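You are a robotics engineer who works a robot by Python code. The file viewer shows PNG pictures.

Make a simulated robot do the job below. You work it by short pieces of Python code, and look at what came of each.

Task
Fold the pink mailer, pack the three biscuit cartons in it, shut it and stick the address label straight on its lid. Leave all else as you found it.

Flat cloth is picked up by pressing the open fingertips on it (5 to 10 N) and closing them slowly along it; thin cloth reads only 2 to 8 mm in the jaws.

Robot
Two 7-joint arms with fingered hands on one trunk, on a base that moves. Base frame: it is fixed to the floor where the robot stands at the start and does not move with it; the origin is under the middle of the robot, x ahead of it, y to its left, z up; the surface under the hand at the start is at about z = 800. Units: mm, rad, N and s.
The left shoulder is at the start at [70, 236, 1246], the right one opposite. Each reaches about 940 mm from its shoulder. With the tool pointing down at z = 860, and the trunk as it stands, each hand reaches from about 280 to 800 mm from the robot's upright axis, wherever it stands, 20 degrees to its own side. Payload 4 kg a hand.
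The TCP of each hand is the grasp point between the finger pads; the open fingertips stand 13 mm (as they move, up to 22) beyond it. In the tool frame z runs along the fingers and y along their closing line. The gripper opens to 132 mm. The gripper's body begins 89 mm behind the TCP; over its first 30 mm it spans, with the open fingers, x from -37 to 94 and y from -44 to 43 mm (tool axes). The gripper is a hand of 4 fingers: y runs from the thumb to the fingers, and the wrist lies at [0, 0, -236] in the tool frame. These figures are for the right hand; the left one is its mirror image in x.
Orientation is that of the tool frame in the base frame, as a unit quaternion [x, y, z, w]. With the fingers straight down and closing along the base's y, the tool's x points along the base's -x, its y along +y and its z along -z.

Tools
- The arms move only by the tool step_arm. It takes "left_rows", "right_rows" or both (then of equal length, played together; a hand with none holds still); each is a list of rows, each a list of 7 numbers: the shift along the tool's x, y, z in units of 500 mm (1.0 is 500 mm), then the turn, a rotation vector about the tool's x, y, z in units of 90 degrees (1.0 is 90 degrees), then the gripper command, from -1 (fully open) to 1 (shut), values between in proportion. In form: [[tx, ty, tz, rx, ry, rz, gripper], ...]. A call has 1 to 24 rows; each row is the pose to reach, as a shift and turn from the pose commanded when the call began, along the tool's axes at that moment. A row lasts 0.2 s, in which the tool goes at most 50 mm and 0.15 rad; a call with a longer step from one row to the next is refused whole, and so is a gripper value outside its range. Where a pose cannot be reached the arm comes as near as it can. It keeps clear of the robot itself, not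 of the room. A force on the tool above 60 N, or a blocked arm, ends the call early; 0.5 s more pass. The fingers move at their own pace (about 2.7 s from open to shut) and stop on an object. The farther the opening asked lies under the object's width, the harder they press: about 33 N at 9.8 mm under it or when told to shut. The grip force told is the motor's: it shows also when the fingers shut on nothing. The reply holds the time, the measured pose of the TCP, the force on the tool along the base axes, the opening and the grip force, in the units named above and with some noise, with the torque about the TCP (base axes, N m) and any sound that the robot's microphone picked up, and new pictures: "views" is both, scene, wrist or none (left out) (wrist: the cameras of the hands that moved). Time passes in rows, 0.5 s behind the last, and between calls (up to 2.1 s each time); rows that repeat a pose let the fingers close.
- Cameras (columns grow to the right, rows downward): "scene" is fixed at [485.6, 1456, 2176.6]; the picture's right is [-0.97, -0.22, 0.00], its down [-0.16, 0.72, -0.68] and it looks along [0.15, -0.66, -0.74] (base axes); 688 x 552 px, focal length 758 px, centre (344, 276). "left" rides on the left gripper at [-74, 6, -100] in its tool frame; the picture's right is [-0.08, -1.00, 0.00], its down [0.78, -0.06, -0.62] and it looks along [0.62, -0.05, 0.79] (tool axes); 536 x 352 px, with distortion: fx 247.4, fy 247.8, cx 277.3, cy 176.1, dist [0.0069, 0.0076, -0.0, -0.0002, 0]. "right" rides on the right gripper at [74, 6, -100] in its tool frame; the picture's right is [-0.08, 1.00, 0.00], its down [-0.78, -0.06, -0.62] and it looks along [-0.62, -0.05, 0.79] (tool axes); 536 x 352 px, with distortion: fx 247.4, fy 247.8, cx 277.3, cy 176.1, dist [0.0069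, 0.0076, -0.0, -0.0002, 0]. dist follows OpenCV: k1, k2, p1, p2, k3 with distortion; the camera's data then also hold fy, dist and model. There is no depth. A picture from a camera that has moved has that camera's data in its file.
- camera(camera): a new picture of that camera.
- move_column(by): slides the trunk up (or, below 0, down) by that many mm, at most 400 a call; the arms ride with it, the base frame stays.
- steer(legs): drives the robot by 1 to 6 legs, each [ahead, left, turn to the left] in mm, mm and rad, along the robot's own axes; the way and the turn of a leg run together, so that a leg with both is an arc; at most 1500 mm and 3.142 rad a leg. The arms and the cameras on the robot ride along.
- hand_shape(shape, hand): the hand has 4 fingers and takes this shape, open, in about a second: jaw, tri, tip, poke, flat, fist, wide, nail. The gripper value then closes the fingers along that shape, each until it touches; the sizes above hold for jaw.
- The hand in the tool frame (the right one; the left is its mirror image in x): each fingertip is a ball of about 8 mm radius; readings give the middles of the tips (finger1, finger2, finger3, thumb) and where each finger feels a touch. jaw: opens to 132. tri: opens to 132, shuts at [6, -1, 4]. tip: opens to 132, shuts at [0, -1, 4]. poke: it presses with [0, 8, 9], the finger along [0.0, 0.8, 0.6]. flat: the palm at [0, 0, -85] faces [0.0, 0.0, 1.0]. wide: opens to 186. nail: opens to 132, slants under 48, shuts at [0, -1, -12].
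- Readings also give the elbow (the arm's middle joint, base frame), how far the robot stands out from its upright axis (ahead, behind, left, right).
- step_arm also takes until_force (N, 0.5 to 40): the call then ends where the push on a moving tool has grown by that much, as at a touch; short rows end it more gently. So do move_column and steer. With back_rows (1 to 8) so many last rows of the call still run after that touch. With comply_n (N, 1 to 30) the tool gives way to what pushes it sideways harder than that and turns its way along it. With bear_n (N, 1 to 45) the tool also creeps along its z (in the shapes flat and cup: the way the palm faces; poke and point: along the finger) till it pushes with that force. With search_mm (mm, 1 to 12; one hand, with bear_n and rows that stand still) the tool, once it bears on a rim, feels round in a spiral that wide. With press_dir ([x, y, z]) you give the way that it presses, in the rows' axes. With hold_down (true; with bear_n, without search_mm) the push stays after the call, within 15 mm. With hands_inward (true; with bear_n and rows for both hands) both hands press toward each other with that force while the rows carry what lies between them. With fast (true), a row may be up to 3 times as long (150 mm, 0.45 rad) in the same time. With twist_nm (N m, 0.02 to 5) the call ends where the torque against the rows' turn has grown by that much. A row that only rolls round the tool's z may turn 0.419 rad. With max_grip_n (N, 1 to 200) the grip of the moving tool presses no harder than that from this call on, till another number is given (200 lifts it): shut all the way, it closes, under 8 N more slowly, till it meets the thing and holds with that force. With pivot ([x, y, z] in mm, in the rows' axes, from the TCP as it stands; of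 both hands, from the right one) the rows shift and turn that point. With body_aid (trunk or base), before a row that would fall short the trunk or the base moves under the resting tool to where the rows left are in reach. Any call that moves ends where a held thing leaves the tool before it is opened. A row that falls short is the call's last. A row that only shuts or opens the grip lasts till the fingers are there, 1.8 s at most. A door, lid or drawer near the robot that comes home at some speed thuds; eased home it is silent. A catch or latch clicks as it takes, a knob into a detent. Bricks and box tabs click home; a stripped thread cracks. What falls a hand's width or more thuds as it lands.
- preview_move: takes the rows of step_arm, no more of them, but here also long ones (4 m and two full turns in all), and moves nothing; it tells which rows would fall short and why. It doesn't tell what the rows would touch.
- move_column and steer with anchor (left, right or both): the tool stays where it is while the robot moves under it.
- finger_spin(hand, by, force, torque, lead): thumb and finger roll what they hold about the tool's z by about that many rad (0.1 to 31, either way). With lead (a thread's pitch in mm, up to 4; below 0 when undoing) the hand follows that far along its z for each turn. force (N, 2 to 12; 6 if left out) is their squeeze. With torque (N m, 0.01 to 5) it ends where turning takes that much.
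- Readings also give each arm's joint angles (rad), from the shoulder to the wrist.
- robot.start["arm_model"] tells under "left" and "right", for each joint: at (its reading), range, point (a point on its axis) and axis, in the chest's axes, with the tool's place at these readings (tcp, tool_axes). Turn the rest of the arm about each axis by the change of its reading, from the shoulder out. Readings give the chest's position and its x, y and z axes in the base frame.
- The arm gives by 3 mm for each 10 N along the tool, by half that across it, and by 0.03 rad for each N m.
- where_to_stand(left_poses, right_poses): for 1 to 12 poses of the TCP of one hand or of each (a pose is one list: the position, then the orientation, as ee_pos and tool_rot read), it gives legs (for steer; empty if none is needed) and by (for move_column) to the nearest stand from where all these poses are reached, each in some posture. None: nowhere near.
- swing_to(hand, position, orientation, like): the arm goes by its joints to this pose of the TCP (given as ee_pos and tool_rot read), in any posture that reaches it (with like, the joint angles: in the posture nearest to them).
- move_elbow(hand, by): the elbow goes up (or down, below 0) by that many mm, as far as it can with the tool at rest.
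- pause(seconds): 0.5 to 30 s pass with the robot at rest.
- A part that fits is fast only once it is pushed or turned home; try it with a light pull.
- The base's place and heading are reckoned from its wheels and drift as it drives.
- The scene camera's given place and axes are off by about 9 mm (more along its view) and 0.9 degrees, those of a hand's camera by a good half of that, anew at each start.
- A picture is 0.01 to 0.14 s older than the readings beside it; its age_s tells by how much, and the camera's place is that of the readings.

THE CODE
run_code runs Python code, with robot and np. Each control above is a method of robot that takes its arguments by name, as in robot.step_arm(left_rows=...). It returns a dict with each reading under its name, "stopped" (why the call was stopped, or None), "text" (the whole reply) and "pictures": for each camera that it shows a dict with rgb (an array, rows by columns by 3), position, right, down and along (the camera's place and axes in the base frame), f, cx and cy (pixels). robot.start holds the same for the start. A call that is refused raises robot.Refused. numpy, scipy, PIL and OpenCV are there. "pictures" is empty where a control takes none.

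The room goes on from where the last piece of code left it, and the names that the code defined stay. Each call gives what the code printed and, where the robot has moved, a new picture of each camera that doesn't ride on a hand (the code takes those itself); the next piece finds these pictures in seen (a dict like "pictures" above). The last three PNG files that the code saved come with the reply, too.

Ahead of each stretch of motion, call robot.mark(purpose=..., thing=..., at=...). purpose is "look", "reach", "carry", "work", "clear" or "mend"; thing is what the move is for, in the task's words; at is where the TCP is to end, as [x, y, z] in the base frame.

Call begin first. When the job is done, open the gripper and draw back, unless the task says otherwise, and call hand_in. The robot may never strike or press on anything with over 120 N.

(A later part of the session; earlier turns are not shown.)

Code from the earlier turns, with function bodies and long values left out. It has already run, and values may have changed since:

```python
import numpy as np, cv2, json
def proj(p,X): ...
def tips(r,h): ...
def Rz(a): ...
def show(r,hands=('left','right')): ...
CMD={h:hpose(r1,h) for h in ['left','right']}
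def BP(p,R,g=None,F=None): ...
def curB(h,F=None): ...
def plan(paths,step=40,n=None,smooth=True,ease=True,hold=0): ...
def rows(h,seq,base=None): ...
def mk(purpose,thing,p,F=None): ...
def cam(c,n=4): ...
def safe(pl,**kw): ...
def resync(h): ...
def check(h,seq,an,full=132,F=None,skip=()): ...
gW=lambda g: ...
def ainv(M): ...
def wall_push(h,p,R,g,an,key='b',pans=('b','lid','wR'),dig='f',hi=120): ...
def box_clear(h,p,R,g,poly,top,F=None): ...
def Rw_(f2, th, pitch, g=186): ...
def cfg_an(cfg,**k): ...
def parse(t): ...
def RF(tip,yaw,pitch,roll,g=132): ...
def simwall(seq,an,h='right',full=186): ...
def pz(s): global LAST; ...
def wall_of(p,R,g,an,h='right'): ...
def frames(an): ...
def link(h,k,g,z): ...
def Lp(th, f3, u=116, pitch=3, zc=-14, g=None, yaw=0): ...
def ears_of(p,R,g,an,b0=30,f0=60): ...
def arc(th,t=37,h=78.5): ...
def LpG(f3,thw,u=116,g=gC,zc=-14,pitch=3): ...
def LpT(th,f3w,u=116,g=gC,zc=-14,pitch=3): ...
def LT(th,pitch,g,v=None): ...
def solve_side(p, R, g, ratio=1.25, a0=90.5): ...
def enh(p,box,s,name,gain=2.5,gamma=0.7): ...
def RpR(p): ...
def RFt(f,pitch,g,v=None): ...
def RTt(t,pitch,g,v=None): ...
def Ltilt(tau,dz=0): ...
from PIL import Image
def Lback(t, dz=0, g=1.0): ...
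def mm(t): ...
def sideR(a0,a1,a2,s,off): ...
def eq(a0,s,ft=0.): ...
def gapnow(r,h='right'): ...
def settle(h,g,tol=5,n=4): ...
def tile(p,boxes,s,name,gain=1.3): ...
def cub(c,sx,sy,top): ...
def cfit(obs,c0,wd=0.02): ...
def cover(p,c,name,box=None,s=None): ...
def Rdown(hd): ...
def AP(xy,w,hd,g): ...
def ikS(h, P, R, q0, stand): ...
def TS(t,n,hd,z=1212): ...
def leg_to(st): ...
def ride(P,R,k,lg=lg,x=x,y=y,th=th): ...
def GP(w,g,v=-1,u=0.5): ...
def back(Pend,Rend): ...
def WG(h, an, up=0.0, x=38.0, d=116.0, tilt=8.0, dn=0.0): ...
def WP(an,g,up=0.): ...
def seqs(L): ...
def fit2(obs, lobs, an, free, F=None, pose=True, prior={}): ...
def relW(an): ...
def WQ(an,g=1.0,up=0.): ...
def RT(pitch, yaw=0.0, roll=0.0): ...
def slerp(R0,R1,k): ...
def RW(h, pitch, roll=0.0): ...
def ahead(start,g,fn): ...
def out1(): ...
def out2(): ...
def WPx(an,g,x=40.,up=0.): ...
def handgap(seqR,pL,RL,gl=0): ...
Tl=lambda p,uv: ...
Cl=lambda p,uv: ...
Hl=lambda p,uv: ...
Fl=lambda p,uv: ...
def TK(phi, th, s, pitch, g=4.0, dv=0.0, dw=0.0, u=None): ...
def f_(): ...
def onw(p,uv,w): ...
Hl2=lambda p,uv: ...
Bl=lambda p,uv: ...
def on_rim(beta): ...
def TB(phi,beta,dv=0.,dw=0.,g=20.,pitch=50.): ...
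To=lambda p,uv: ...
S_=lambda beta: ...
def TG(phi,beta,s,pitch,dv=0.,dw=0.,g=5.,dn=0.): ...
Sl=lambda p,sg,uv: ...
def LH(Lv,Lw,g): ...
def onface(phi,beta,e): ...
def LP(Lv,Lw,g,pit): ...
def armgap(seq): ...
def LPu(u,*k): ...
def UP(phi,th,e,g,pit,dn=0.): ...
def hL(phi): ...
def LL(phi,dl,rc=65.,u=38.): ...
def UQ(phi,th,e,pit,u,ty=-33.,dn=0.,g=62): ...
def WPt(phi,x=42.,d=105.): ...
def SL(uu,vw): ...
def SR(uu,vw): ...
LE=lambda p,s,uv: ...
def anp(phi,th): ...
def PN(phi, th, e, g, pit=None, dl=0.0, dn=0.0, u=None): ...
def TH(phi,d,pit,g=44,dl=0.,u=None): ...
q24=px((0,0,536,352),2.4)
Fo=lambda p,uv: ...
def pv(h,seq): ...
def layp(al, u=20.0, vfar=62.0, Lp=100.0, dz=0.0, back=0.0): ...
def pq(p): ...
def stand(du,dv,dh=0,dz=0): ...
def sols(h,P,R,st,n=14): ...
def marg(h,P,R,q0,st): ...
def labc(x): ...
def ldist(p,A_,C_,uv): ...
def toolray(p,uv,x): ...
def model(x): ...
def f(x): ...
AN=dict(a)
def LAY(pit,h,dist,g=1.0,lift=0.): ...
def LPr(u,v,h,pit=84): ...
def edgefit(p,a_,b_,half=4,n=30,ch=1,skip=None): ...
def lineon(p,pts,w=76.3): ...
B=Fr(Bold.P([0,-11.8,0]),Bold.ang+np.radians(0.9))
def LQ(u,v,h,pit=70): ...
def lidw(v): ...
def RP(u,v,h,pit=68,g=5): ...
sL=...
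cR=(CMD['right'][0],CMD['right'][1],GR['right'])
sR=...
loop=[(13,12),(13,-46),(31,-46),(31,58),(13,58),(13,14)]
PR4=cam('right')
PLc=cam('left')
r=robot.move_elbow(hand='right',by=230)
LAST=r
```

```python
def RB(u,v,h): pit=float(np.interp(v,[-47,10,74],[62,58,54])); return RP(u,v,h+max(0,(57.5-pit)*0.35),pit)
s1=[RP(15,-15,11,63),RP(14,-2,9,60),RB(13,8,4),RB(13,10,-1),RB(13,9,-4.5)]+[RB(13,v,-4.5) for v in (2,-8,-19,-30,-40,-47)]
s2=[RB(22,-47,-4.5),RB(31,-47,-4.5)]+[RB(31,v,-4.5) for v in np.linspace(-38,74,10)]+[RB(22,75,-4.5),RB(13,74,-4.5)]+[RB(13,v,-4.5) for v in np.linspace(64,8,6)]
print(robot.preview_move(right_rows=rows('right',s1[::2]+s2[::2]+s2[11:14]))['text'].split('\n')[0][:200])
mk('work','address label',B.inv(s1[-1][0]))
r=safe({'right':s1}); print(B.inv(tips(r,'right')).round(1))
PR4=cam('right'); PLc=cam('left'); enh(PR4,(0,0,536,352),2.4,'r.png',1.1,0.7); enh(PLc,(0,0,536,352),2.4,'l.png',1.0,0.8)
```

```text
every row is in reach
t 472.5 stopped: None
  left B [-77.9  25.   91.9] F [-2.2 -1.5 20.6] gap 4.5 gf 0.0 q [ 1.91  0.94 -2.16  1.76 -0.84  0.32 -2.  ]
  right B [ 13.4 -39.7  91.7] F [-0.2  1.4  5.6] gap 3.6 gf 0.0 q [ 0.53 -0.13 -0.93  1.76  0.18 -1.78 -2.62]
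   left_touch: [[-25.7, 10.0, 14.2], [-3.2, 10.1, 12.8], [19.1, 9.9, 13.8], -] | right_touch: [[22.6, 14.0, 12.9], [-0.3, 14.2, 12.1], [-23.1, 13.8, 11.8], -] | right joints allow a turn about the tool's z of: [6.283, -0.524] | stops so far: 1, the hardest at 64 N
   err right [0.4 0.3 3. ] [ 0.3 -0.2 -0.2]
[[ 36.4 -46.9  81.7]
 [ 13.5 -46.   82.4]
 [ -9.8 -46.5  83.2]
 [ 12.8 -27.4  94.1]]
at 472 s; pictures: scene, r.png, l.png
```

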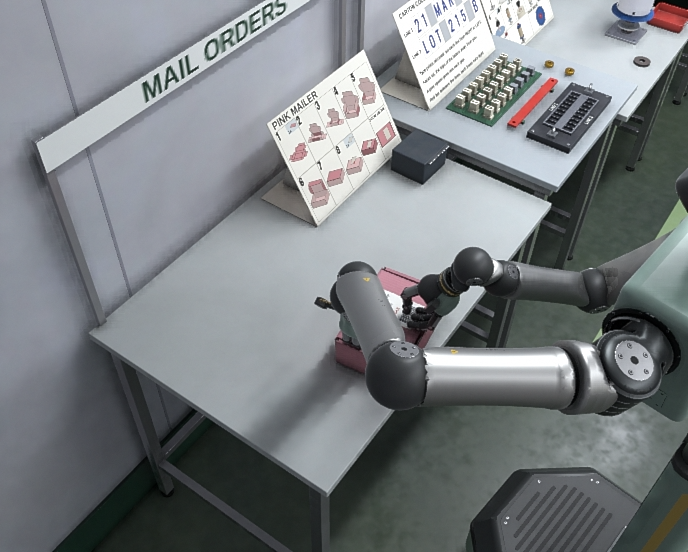

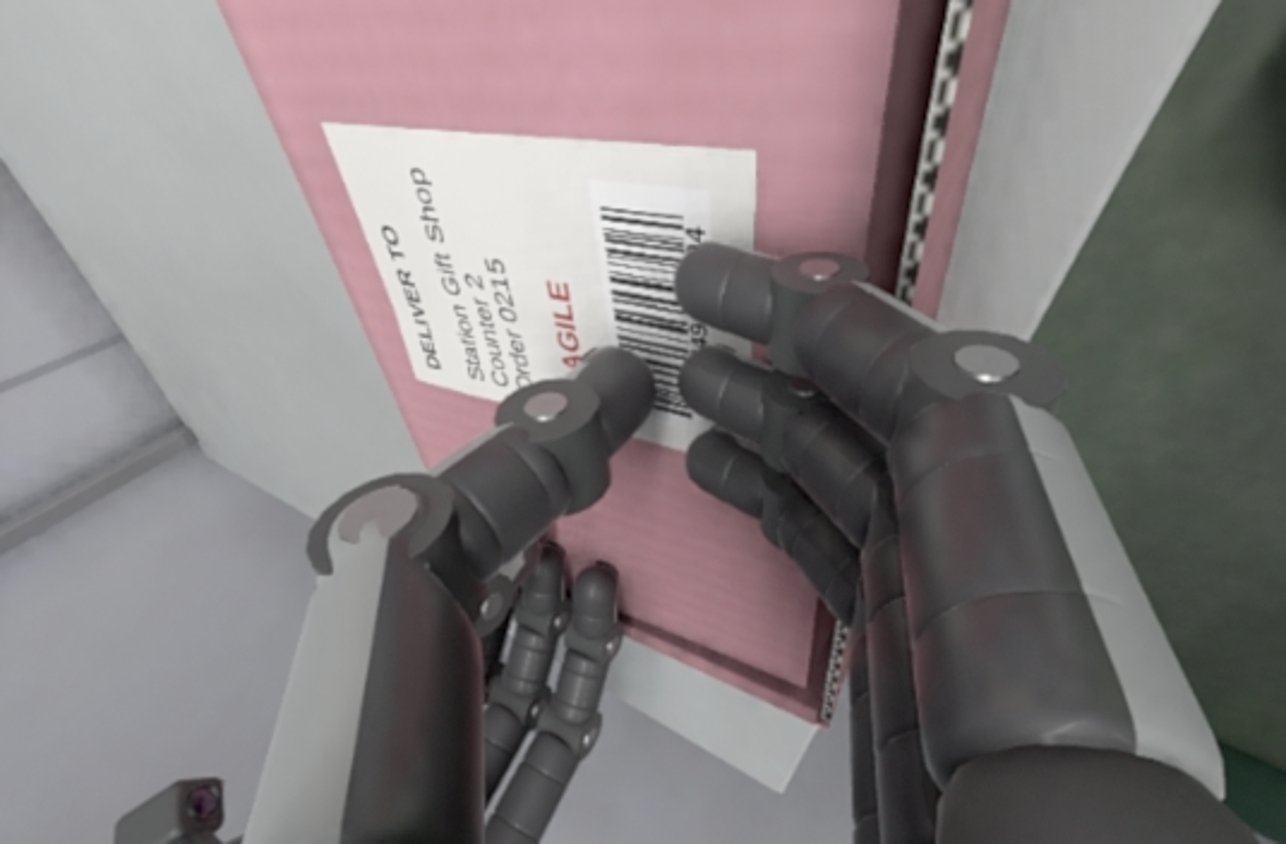

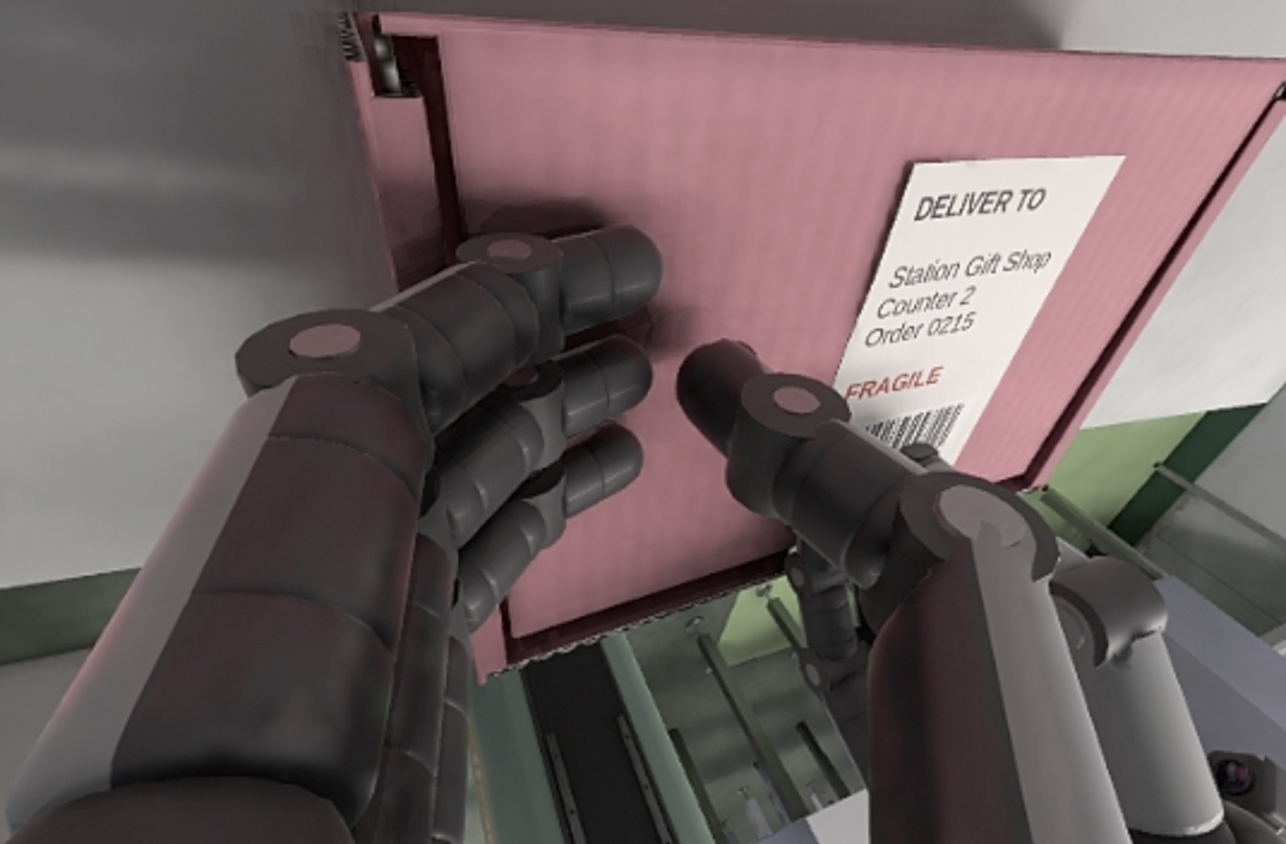

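```python
s2=[RB(16,-47,-7.5),RB(23,-47,-8.5),RB(31,-47,-8.5)]+[RB(31,v,-8) for v in np.linspace(-40,70,11)]
mk('work','address label',B.inv(s2[-1][0]))
r=safe({'right':s2}); print(B.inv(tips(r,'right')).round(1))
PR4=cam('right'); PLc=cam('left'); enh(PR4,(0,0,536,352),2.4,'r.png',1.1,0.7); enh(PLc,(0,0,536,352),2.4,'l.png',1.0,0.8)
```

```text
t 476.0 stopped: None
  left B [-77.7  25.1  91.9] F [-1.8  0.5 18.4] gap 4.5 gf 0.0 q [ 1.9   0.94 -2.16  1.75 -0.84  0.32 -2.  ]
  right B [29.8 74.  95.6] F [ 1.3 -4.6 11.6] gap 4.2 gf 0.1 q [ 0.65 -0.2  -0.76  1.44 -0.05 -1.49 -2.54]
   left_touch: [[-26.9, 10.4, 13.3], [-2.8, 9.7, 13.2], -, -] | right_touch: [[22.7, 14.8, 11.6], [-0.2, 16.3, 11.4], [-22.6, 18.0, 9.5], -] | right joints allow a turn about the tool's z of: [0.698, -2.967] | stops so far: 1, the hardest at 64 N
   err right [-1.2 -1.6  7.4] [-0.   0.2  0.1]
[[52.7 69.  85.6]
 [30.3 68.  84.9]
 [ 6.8 68.4 85.6]
 [29.2 85.9 99.6]]
at 476 s; pictures: scene, r.png, l.png
```

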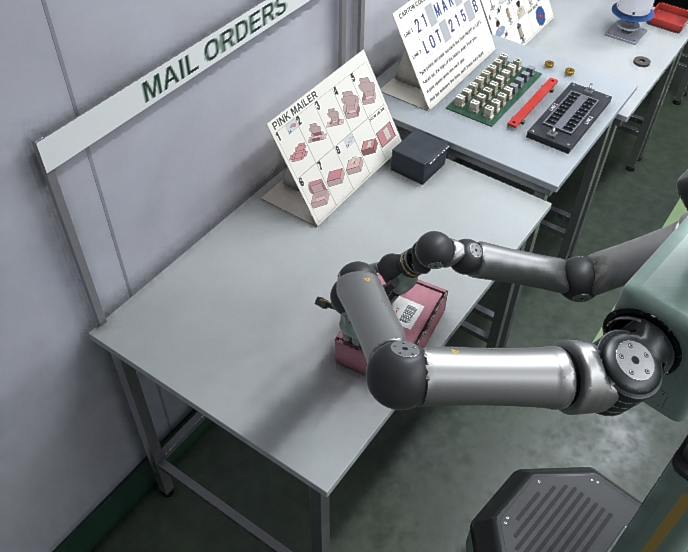

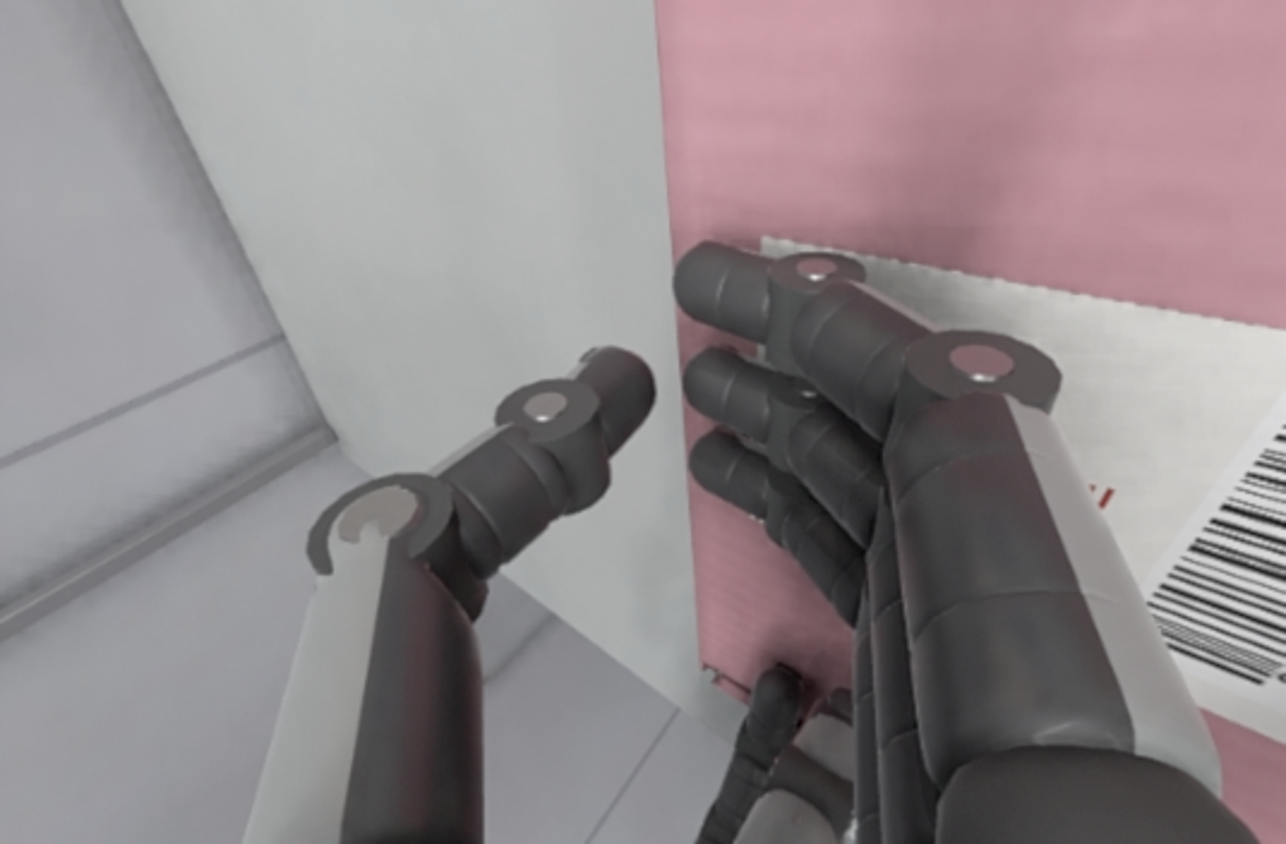

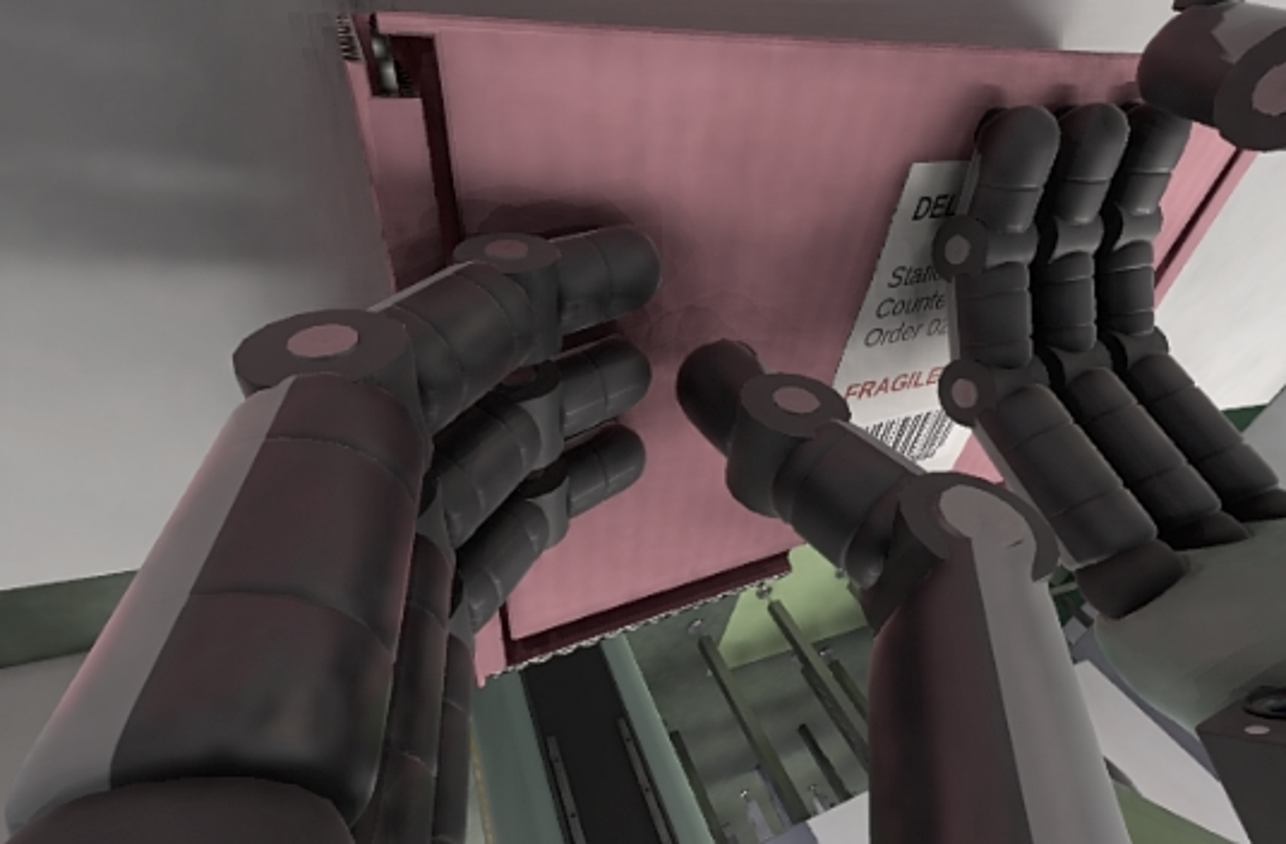

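```python
s3=[RB(30,70,1),RB(24,65,4),RB(15,59,3),RB(13,58,-4),RB(13,58,-8)]+[RB(13,v,-8.3) for v in np.linspace(51,-47,10)]
mk('work','address label',B.inv(s3[-1][0]))
r=safe({'right':s3}); print(B.inv(tips(r,'right')).round(1))
PR4=cam('right'); PLc=cam('left'); enh(PR4,(0,0,536,352),2.4,'r.png',1.1,0.7); enh(PLc,(0,0,536,352),2.4,'l.png',1.0,0.8)
```

```text
t 479.4 stopped: None
  left B [-77.5  25.   91.9] F [-1.9 -1.3 18.8] gap 4.8 gf 0.0 q [ 1.91  0.94 -2.16  1.76 -0.84  0.32 -2.  ]
  right B [ 11.9 -39.7  91.6] F [ 1.5  5.1 12.3] gap 3.9 gf 0.1 q [ 0.5  -0.15 -0.87  1.75  0.02 -1.78 -2.54]
   left_touch: [[-25.9, 10.5, 14.3], [-2.5, 11.4, 14.7], -, -] | right_touch: [[22.9, 13.4, 12.6], [0.1, 13.5, 12.2], [-23.4, 13.2, 12.6], -] | right joints allow a turn about the tool's z of: [6.283, -0.349] | stops so far: 1, the hardest at 64 N
   err right [-1.1  0.4  6.7] [0.4 0.1 0.2]
[[ 34.5 -47.3  82.2]
 [ 12.5 -47.   81.8]
 [-11.3 -46.1  82.7]
 [ 11.3 -27.4  94. ]]
at 479 s; pictures: scene, r.png, l.png
```

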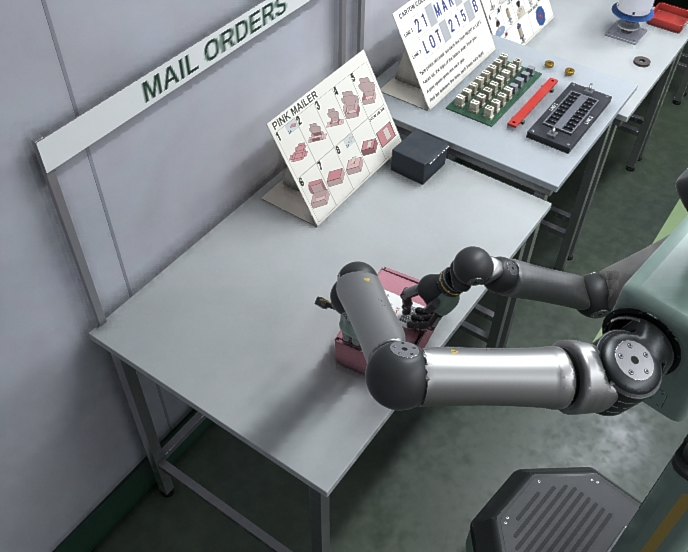

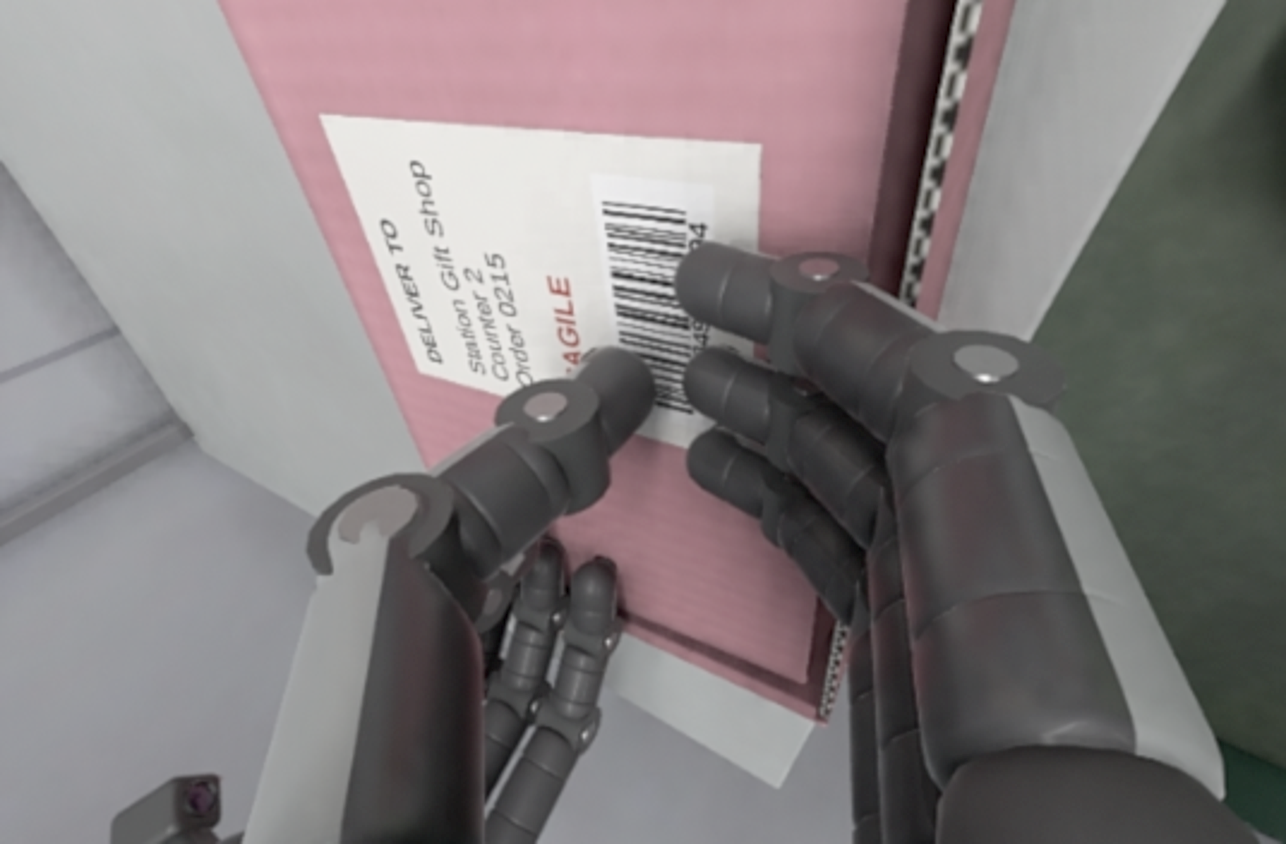

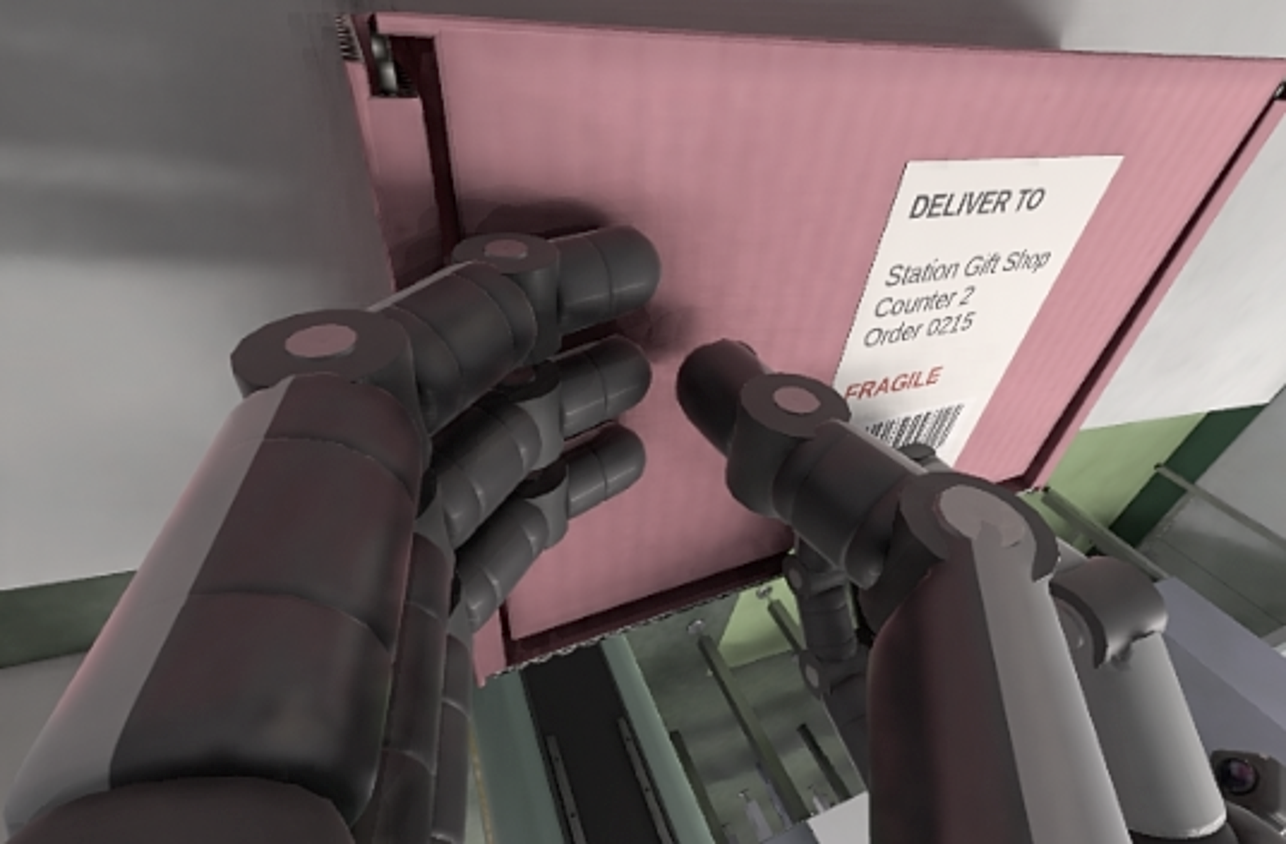

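```python
pl0,Rl0=curB('left'); pr0,Rr0=curB('right')
sL=[BP(pl0+d,Rl0,gW(g)) for d,g in [([0,0,9],5),([0,0,22],5),([-3,2,42],12),([-8,4,66],30),([-12,6,84],50),([-14,7,92],60)]]
R56=RW('right',56,90)
sR=[BP(pr0+d,slerp(Rr0,R56,k),gW(g)) for d,g,k in [([0,0,8],5,0),([1,0,20],5,0.1),([8,3,38],12,.35),([20,8,58],30,.65),([32,12,74],50,.9),([38,14,80],60,1)]]
print([handgap([x],y[0],y[1],(1-y[2])*93)[0][0] for x,y in zip(sR,sL)])
mk('clear','pink mailer',B.inv(sR[-1][0]))
r=safe({'left':sL,'right':sR})
PS=cam('scene'); PR4=cam('right'); PLc=cam('left'); enh(PR4,(0,0,536,352),2.4,'r.png',1.1,0.7); enh(PLc,(0,0,536,352),2.4,'l.png',1.0,0.8)
```

```text
[np.float64(58.7), np.float64(59.8), np.float64(66.7), np.float64(76.8), np.float64(87.7), np.float64(89.9)]
t 481.7 stopped: None
  left B [-92.3  31.6 177.5] F [-0.1  0.2  0.1] gap 59.0 gf 0.0 q [ 2.06  0.97 -2.1   1.75 -1.02  0.45 -2.  ]
  right B [ 51.1 -26.7 165.2] F [0.4 0.2 1.1] gap 58.9 gf 0.0 q [ 0.55 -0.13 -0.78  1.89 -0.02 -1.86 -2.58]
   left joints allow a turn about the tool's z of: [1.047, -5.061] | right joints allow a turn about the tool's z of: [6.109, -0.524] | stops so far: 1, the hardest at 64 N
   err left [ 0.1 -0.2  1.9] [-0.1  0.   0.1]
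   err right [ 0.1 -0.7  0.3] [-0.  -0.2 -0.1]
at 482 s; pictures: scene, r.png, l.png
```

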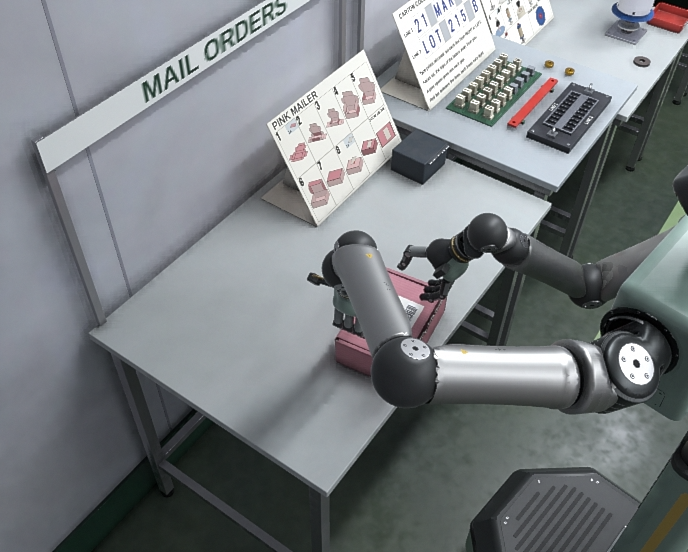

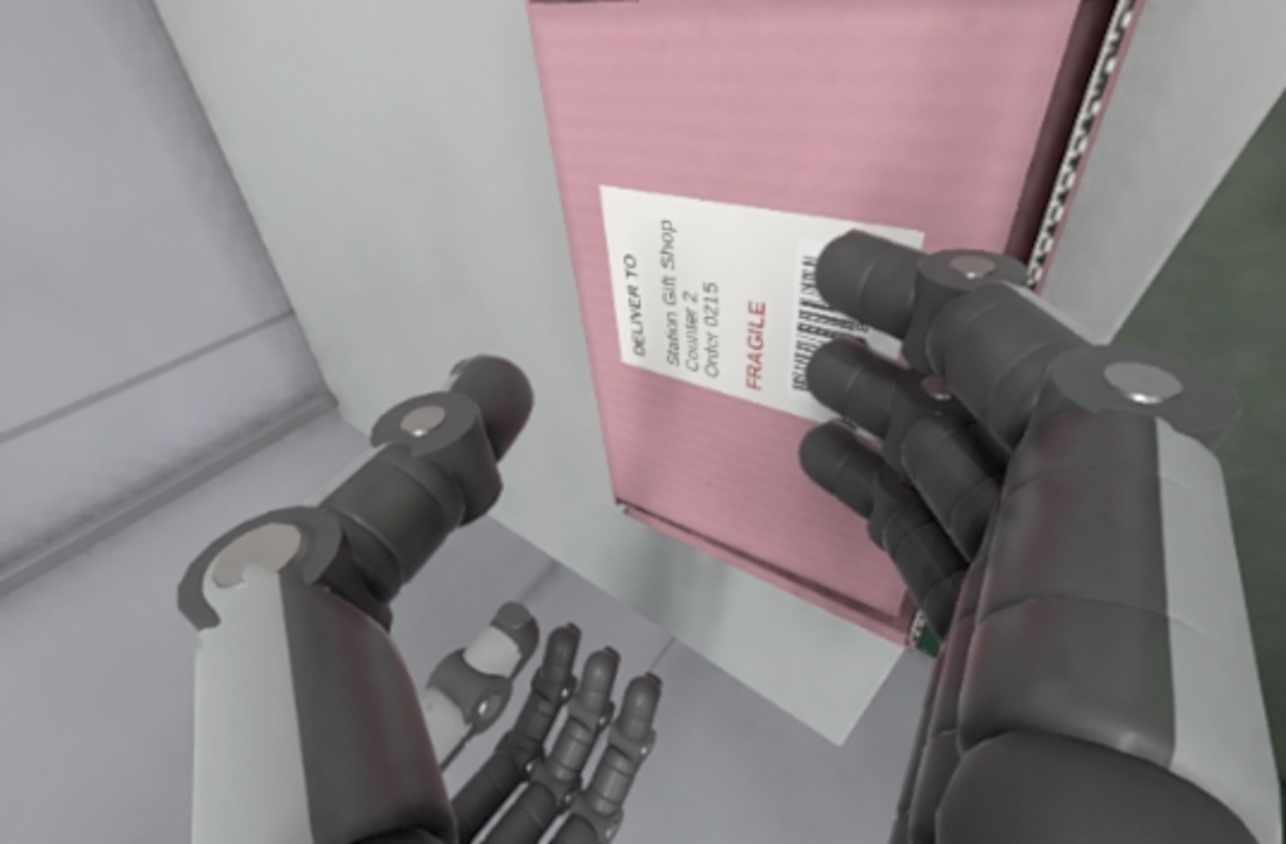

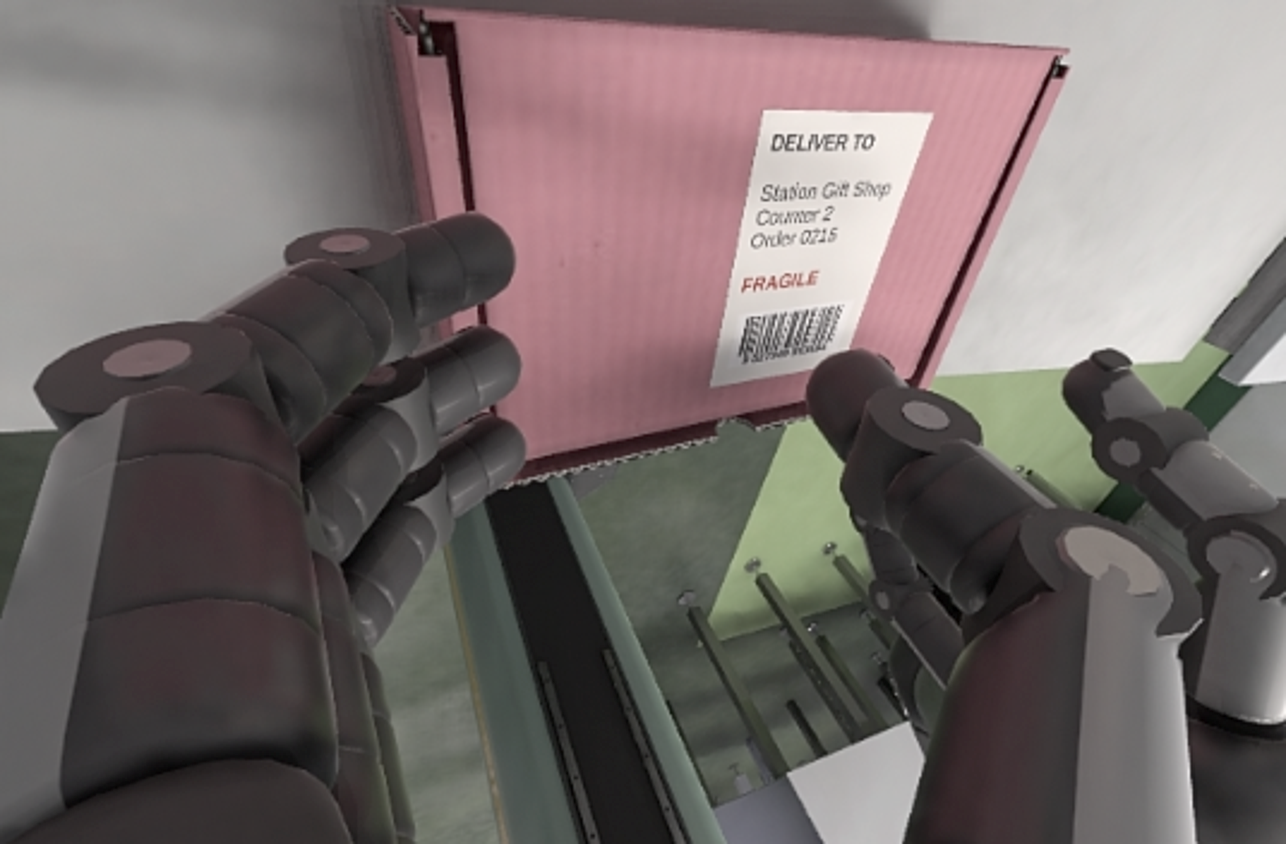

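```python
def ang(p,a_,b_,w=75.8,ch=1,half=3): return lineon(p,edgefit(p,q24(*a_),q24(*b_),half,30,ch),w)
print('L: label left',ang(PLc,(761,120),(712,378)),'right',ang(PLc,(929,120),(853,340)),'far',ang(PLc,(770,111),(926,113)),'near',ang(PLc,(718,385),(800,372)))
print('L: lid left',ang(PLc,(457,60),(473,200),ch=0,half=2),'lid front',ang(PLc,(540,459),(800,402),75,ch=0,half=2),'hinge',lineon(PLc,np.array([q24(420,9),q24(1068,48)])))
print('R: label right',ang(PR4,(608,186),(840,218)),'far',ang(PR4,(601,192),(621,355)),'hinge',ang(PR4,(529,8),(614,490)),'lid front',ang(PR4,(1077,8),(1010,245),75,ch=0))
for nm_,uvs in [('label',[(762,110),(932,113),(710,387)]),('lid',[(454,22),(1052,56),(527,461)])]: print(nm_,[onw(PLc,q24(*uv),75.8).round(0)[:2].tolist() for uv in uvs])
# rectified view
gu,gv_=np.meshgrid(np.arange(-140,140,.25),np.arange(105,-105,-.25)); X=np.c_[gu.ravel(),gv_.ravel(),np.full(gu.size,75.8)]@B.R.T+B.c
uv=np.array(proj(PLc,X)).reshape(*gu.shape,2).astype(np.float32)
Image.fromarray(cv2.remap(PLc['rgb'],uv[...,0],uv[...,1],cv2.INTER_CUBIC)).save('top.png')
```

```text
L: label left (array([-16.3,  13.8]), 87.7, 0.16) right (array([60. , 15.6]), 87.04, 0.11) far (array([21.8, 63.3]), -1.17, 0.11) near (array([  7.5, -48.4]), -1.24, 0.16)
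L: lid left (array([-110.7,   58.7]), 89.57, 0.07) lid front (array([-34.1, -67.9]), -0.44, 0.17) hinge (array([ 1.2, 85.5]), -0.32, 0.0)
R: label right (array([58.3, 11.9]), 89.55, 0.1) far (array([23.4, 62.7]), -0.85, 0.13) hinge (array([21.2, 83.6]), -0.22, 0.18) lid front (array([ 83.7, -72.9]), -0.64, 0.06)
label [[-15.0, 64.0], [61.0, 63.0], [-19.0, -47.0]]
lid [[-111.0, 84.0], [114.0, 82.0], [-102.0, -67.0]]
at 482 s; pictures: top.png
```

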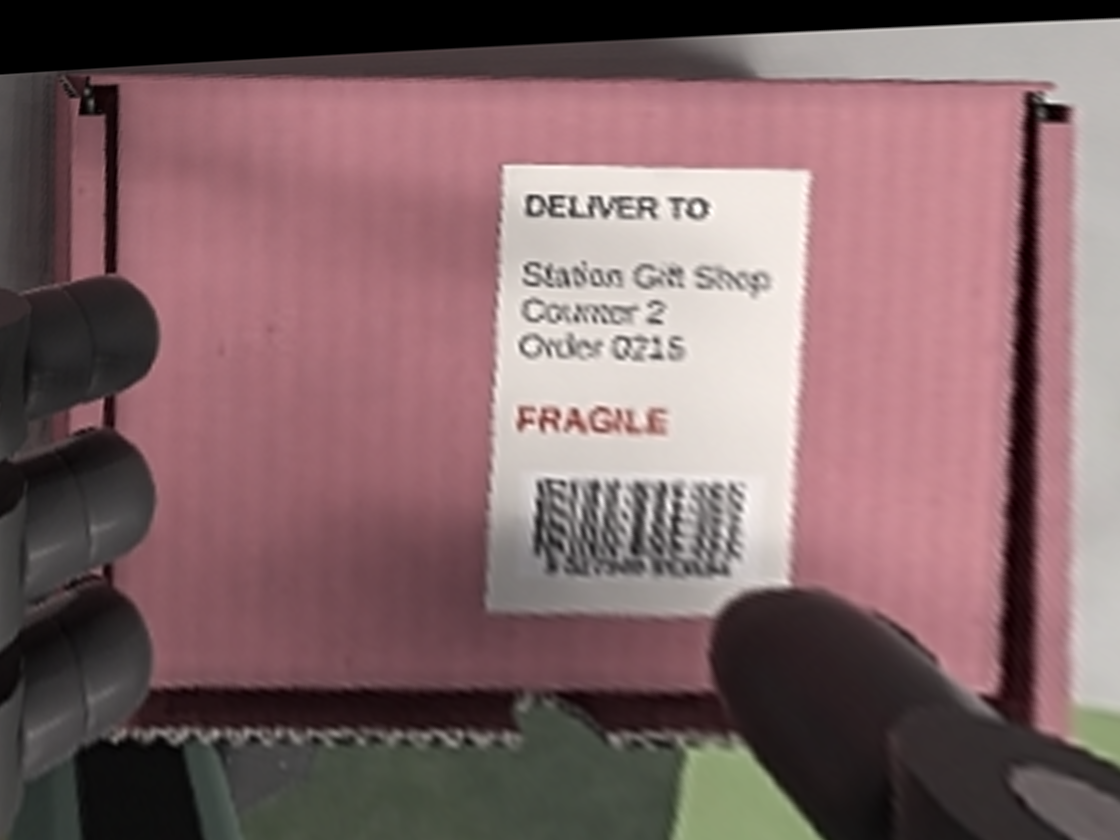

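```python
AN=dict(AN,b=86.3,f=89.6,lid=95.5,tuck=83)
def LN(u,vn,w,g=8,pit=66): R=Rz(-90)@RW('left',pit,90); return BP(np.array([u,vn+23,w])-R@np.array([0,8+g/2,5.]),R,gW(g))
def RF(u,v,w,g=72,pit=54): R=RW('right',pit,90); return BP(np.array([u,v,w])-R@np.array([0,8+g/2,5.]),R,gW(g))
sL=plan({'left':[LN(-60,75,140,30),LN(-10,112,112,10),LN(8,110,80,8),LN(10,108,64,8)]},n=8)['left']
sR=plan({'right':[RF(25,-92,120,68,55),RF(4,-101,85),RF(0,-98,60),RF(0,-95,52)]},n=8)['right']
print(check('left',sL,AN,186)[:3],check('right',sR,AN,186)[:3])
print([handgap([x],y[0],y[1],(1-y[2])*93)[0][0] for x,y in zip(sR,sL)],handgap([RF(0,-62,52)],sL[-1][0],sL[-1][1],8)[0])
print(robot.preview_move(left_rows=rows('left',sL+sL[-1:]),right_rows=rows('right',sR+[RF(0,-62,52)]))['text'].split('\n')[0][:300])
```

```text
[(7, 13.4, 'b', 'f3mid'), (6, 16.2, 'b', 'f3dip'), (5, 32.0, 'lid', 'f3tip')] [(7, 5.7, 'f', 'f1tip'), (6, 8.7, 'f', 'f1tip'), (5, 11.5, 'f', 'f3tip')]
[np.float64(86.1), np.float64(89.8), np.float64(102.9), np.float64(113.5), np.float64(121.2), np.float64(124.7), np.float64(112.8), np.float64(106.2)] (np.float64(75.9), 0, 'thpip', 'box')
every row is in reach
at 482 s; pictures: scene
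```

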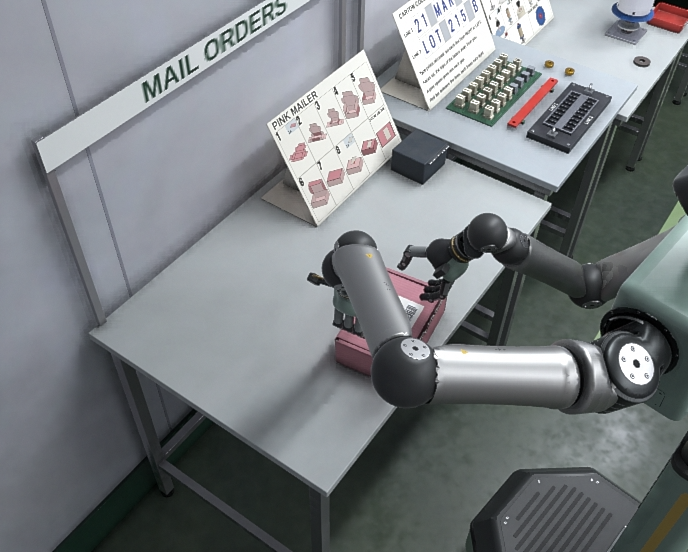

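```python
mk('reach','pink mailer',B.inv(sR[-1][0]))
r=safe({'left':sL,'right':sR},quiet=True)
mk('work','pink mailer',B.inv(RF(0,-64,52)[0]))
r=safe({'right':[RF(0,v,52) for v in (-90,-85,-80,-75,-70,-66,-62,-59)]},until_force=7); print(B.inv(tips(r,'right')).round(1),'\n',B.inv(tips(r,'left')).round(1))
PS=cam('scene'); PR4=cam('right'); PLc=cam('left'); enh(PR4,(0,0,536,352),2.4,'r.png',1.1,0.7); enh(PLc,(0,0,536,352),2.4,'l.png',1.2,0.8)
```

```text
t 486.2 stopped: stopped in row 8 (right hand): the force on the tool changed by as much as was asked; the commanded pose now lies on the row's line, as far along as the tool got
  left B [ 18.5 133.5  74.1] F [-0.4  3.8 -0.6] gap 7.5 gf 0.1 q [ 1.74  0.51 -2.12  1.16 -0.8   0.54 -2.04]
  right B [  0.  -30.2  81.6] F [ 0.3 -3.9 -0.3] gap 72.8 gf 0.2 q [ 0.54 -0.06 -0.99  1.77 -0.06 -1.66 -2.33]
   left_touch: [-, -, [30.0, 29.9, -12.8], -] | right_touch: [[22.7, 39.7, 8.6], [-0.9, 39.8, 9.2], [-21.9, 39.0, 10.1], -] | right joints allow a turn about the tool's z of: [6.283, -1.222] | stops so far: 1, the hardest at 64 N | stopped in row 8 (right hand): the force on the tool changed by as much as was asked; the commanded pose now lies on the row's line, as far along as the tool got
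   err right [-0.1 -0.1 -0.5] [-0.3 -0.3  0.4]
[[ 23.6 -62.9  51.8]
 [  0.2 -63.2  52.3]
 [-22.3 -63.8  50.7]
 [ -0.4   9.1 104.3]] 
 [[ 10.1 156.4  64.3]
 [  9.8 134.2  64. ]
 [  9.3 110.6  63.9]
 [ 31.7 132.7  76.2]]
at 486 s; pictures: scene, r.png, l.png
```

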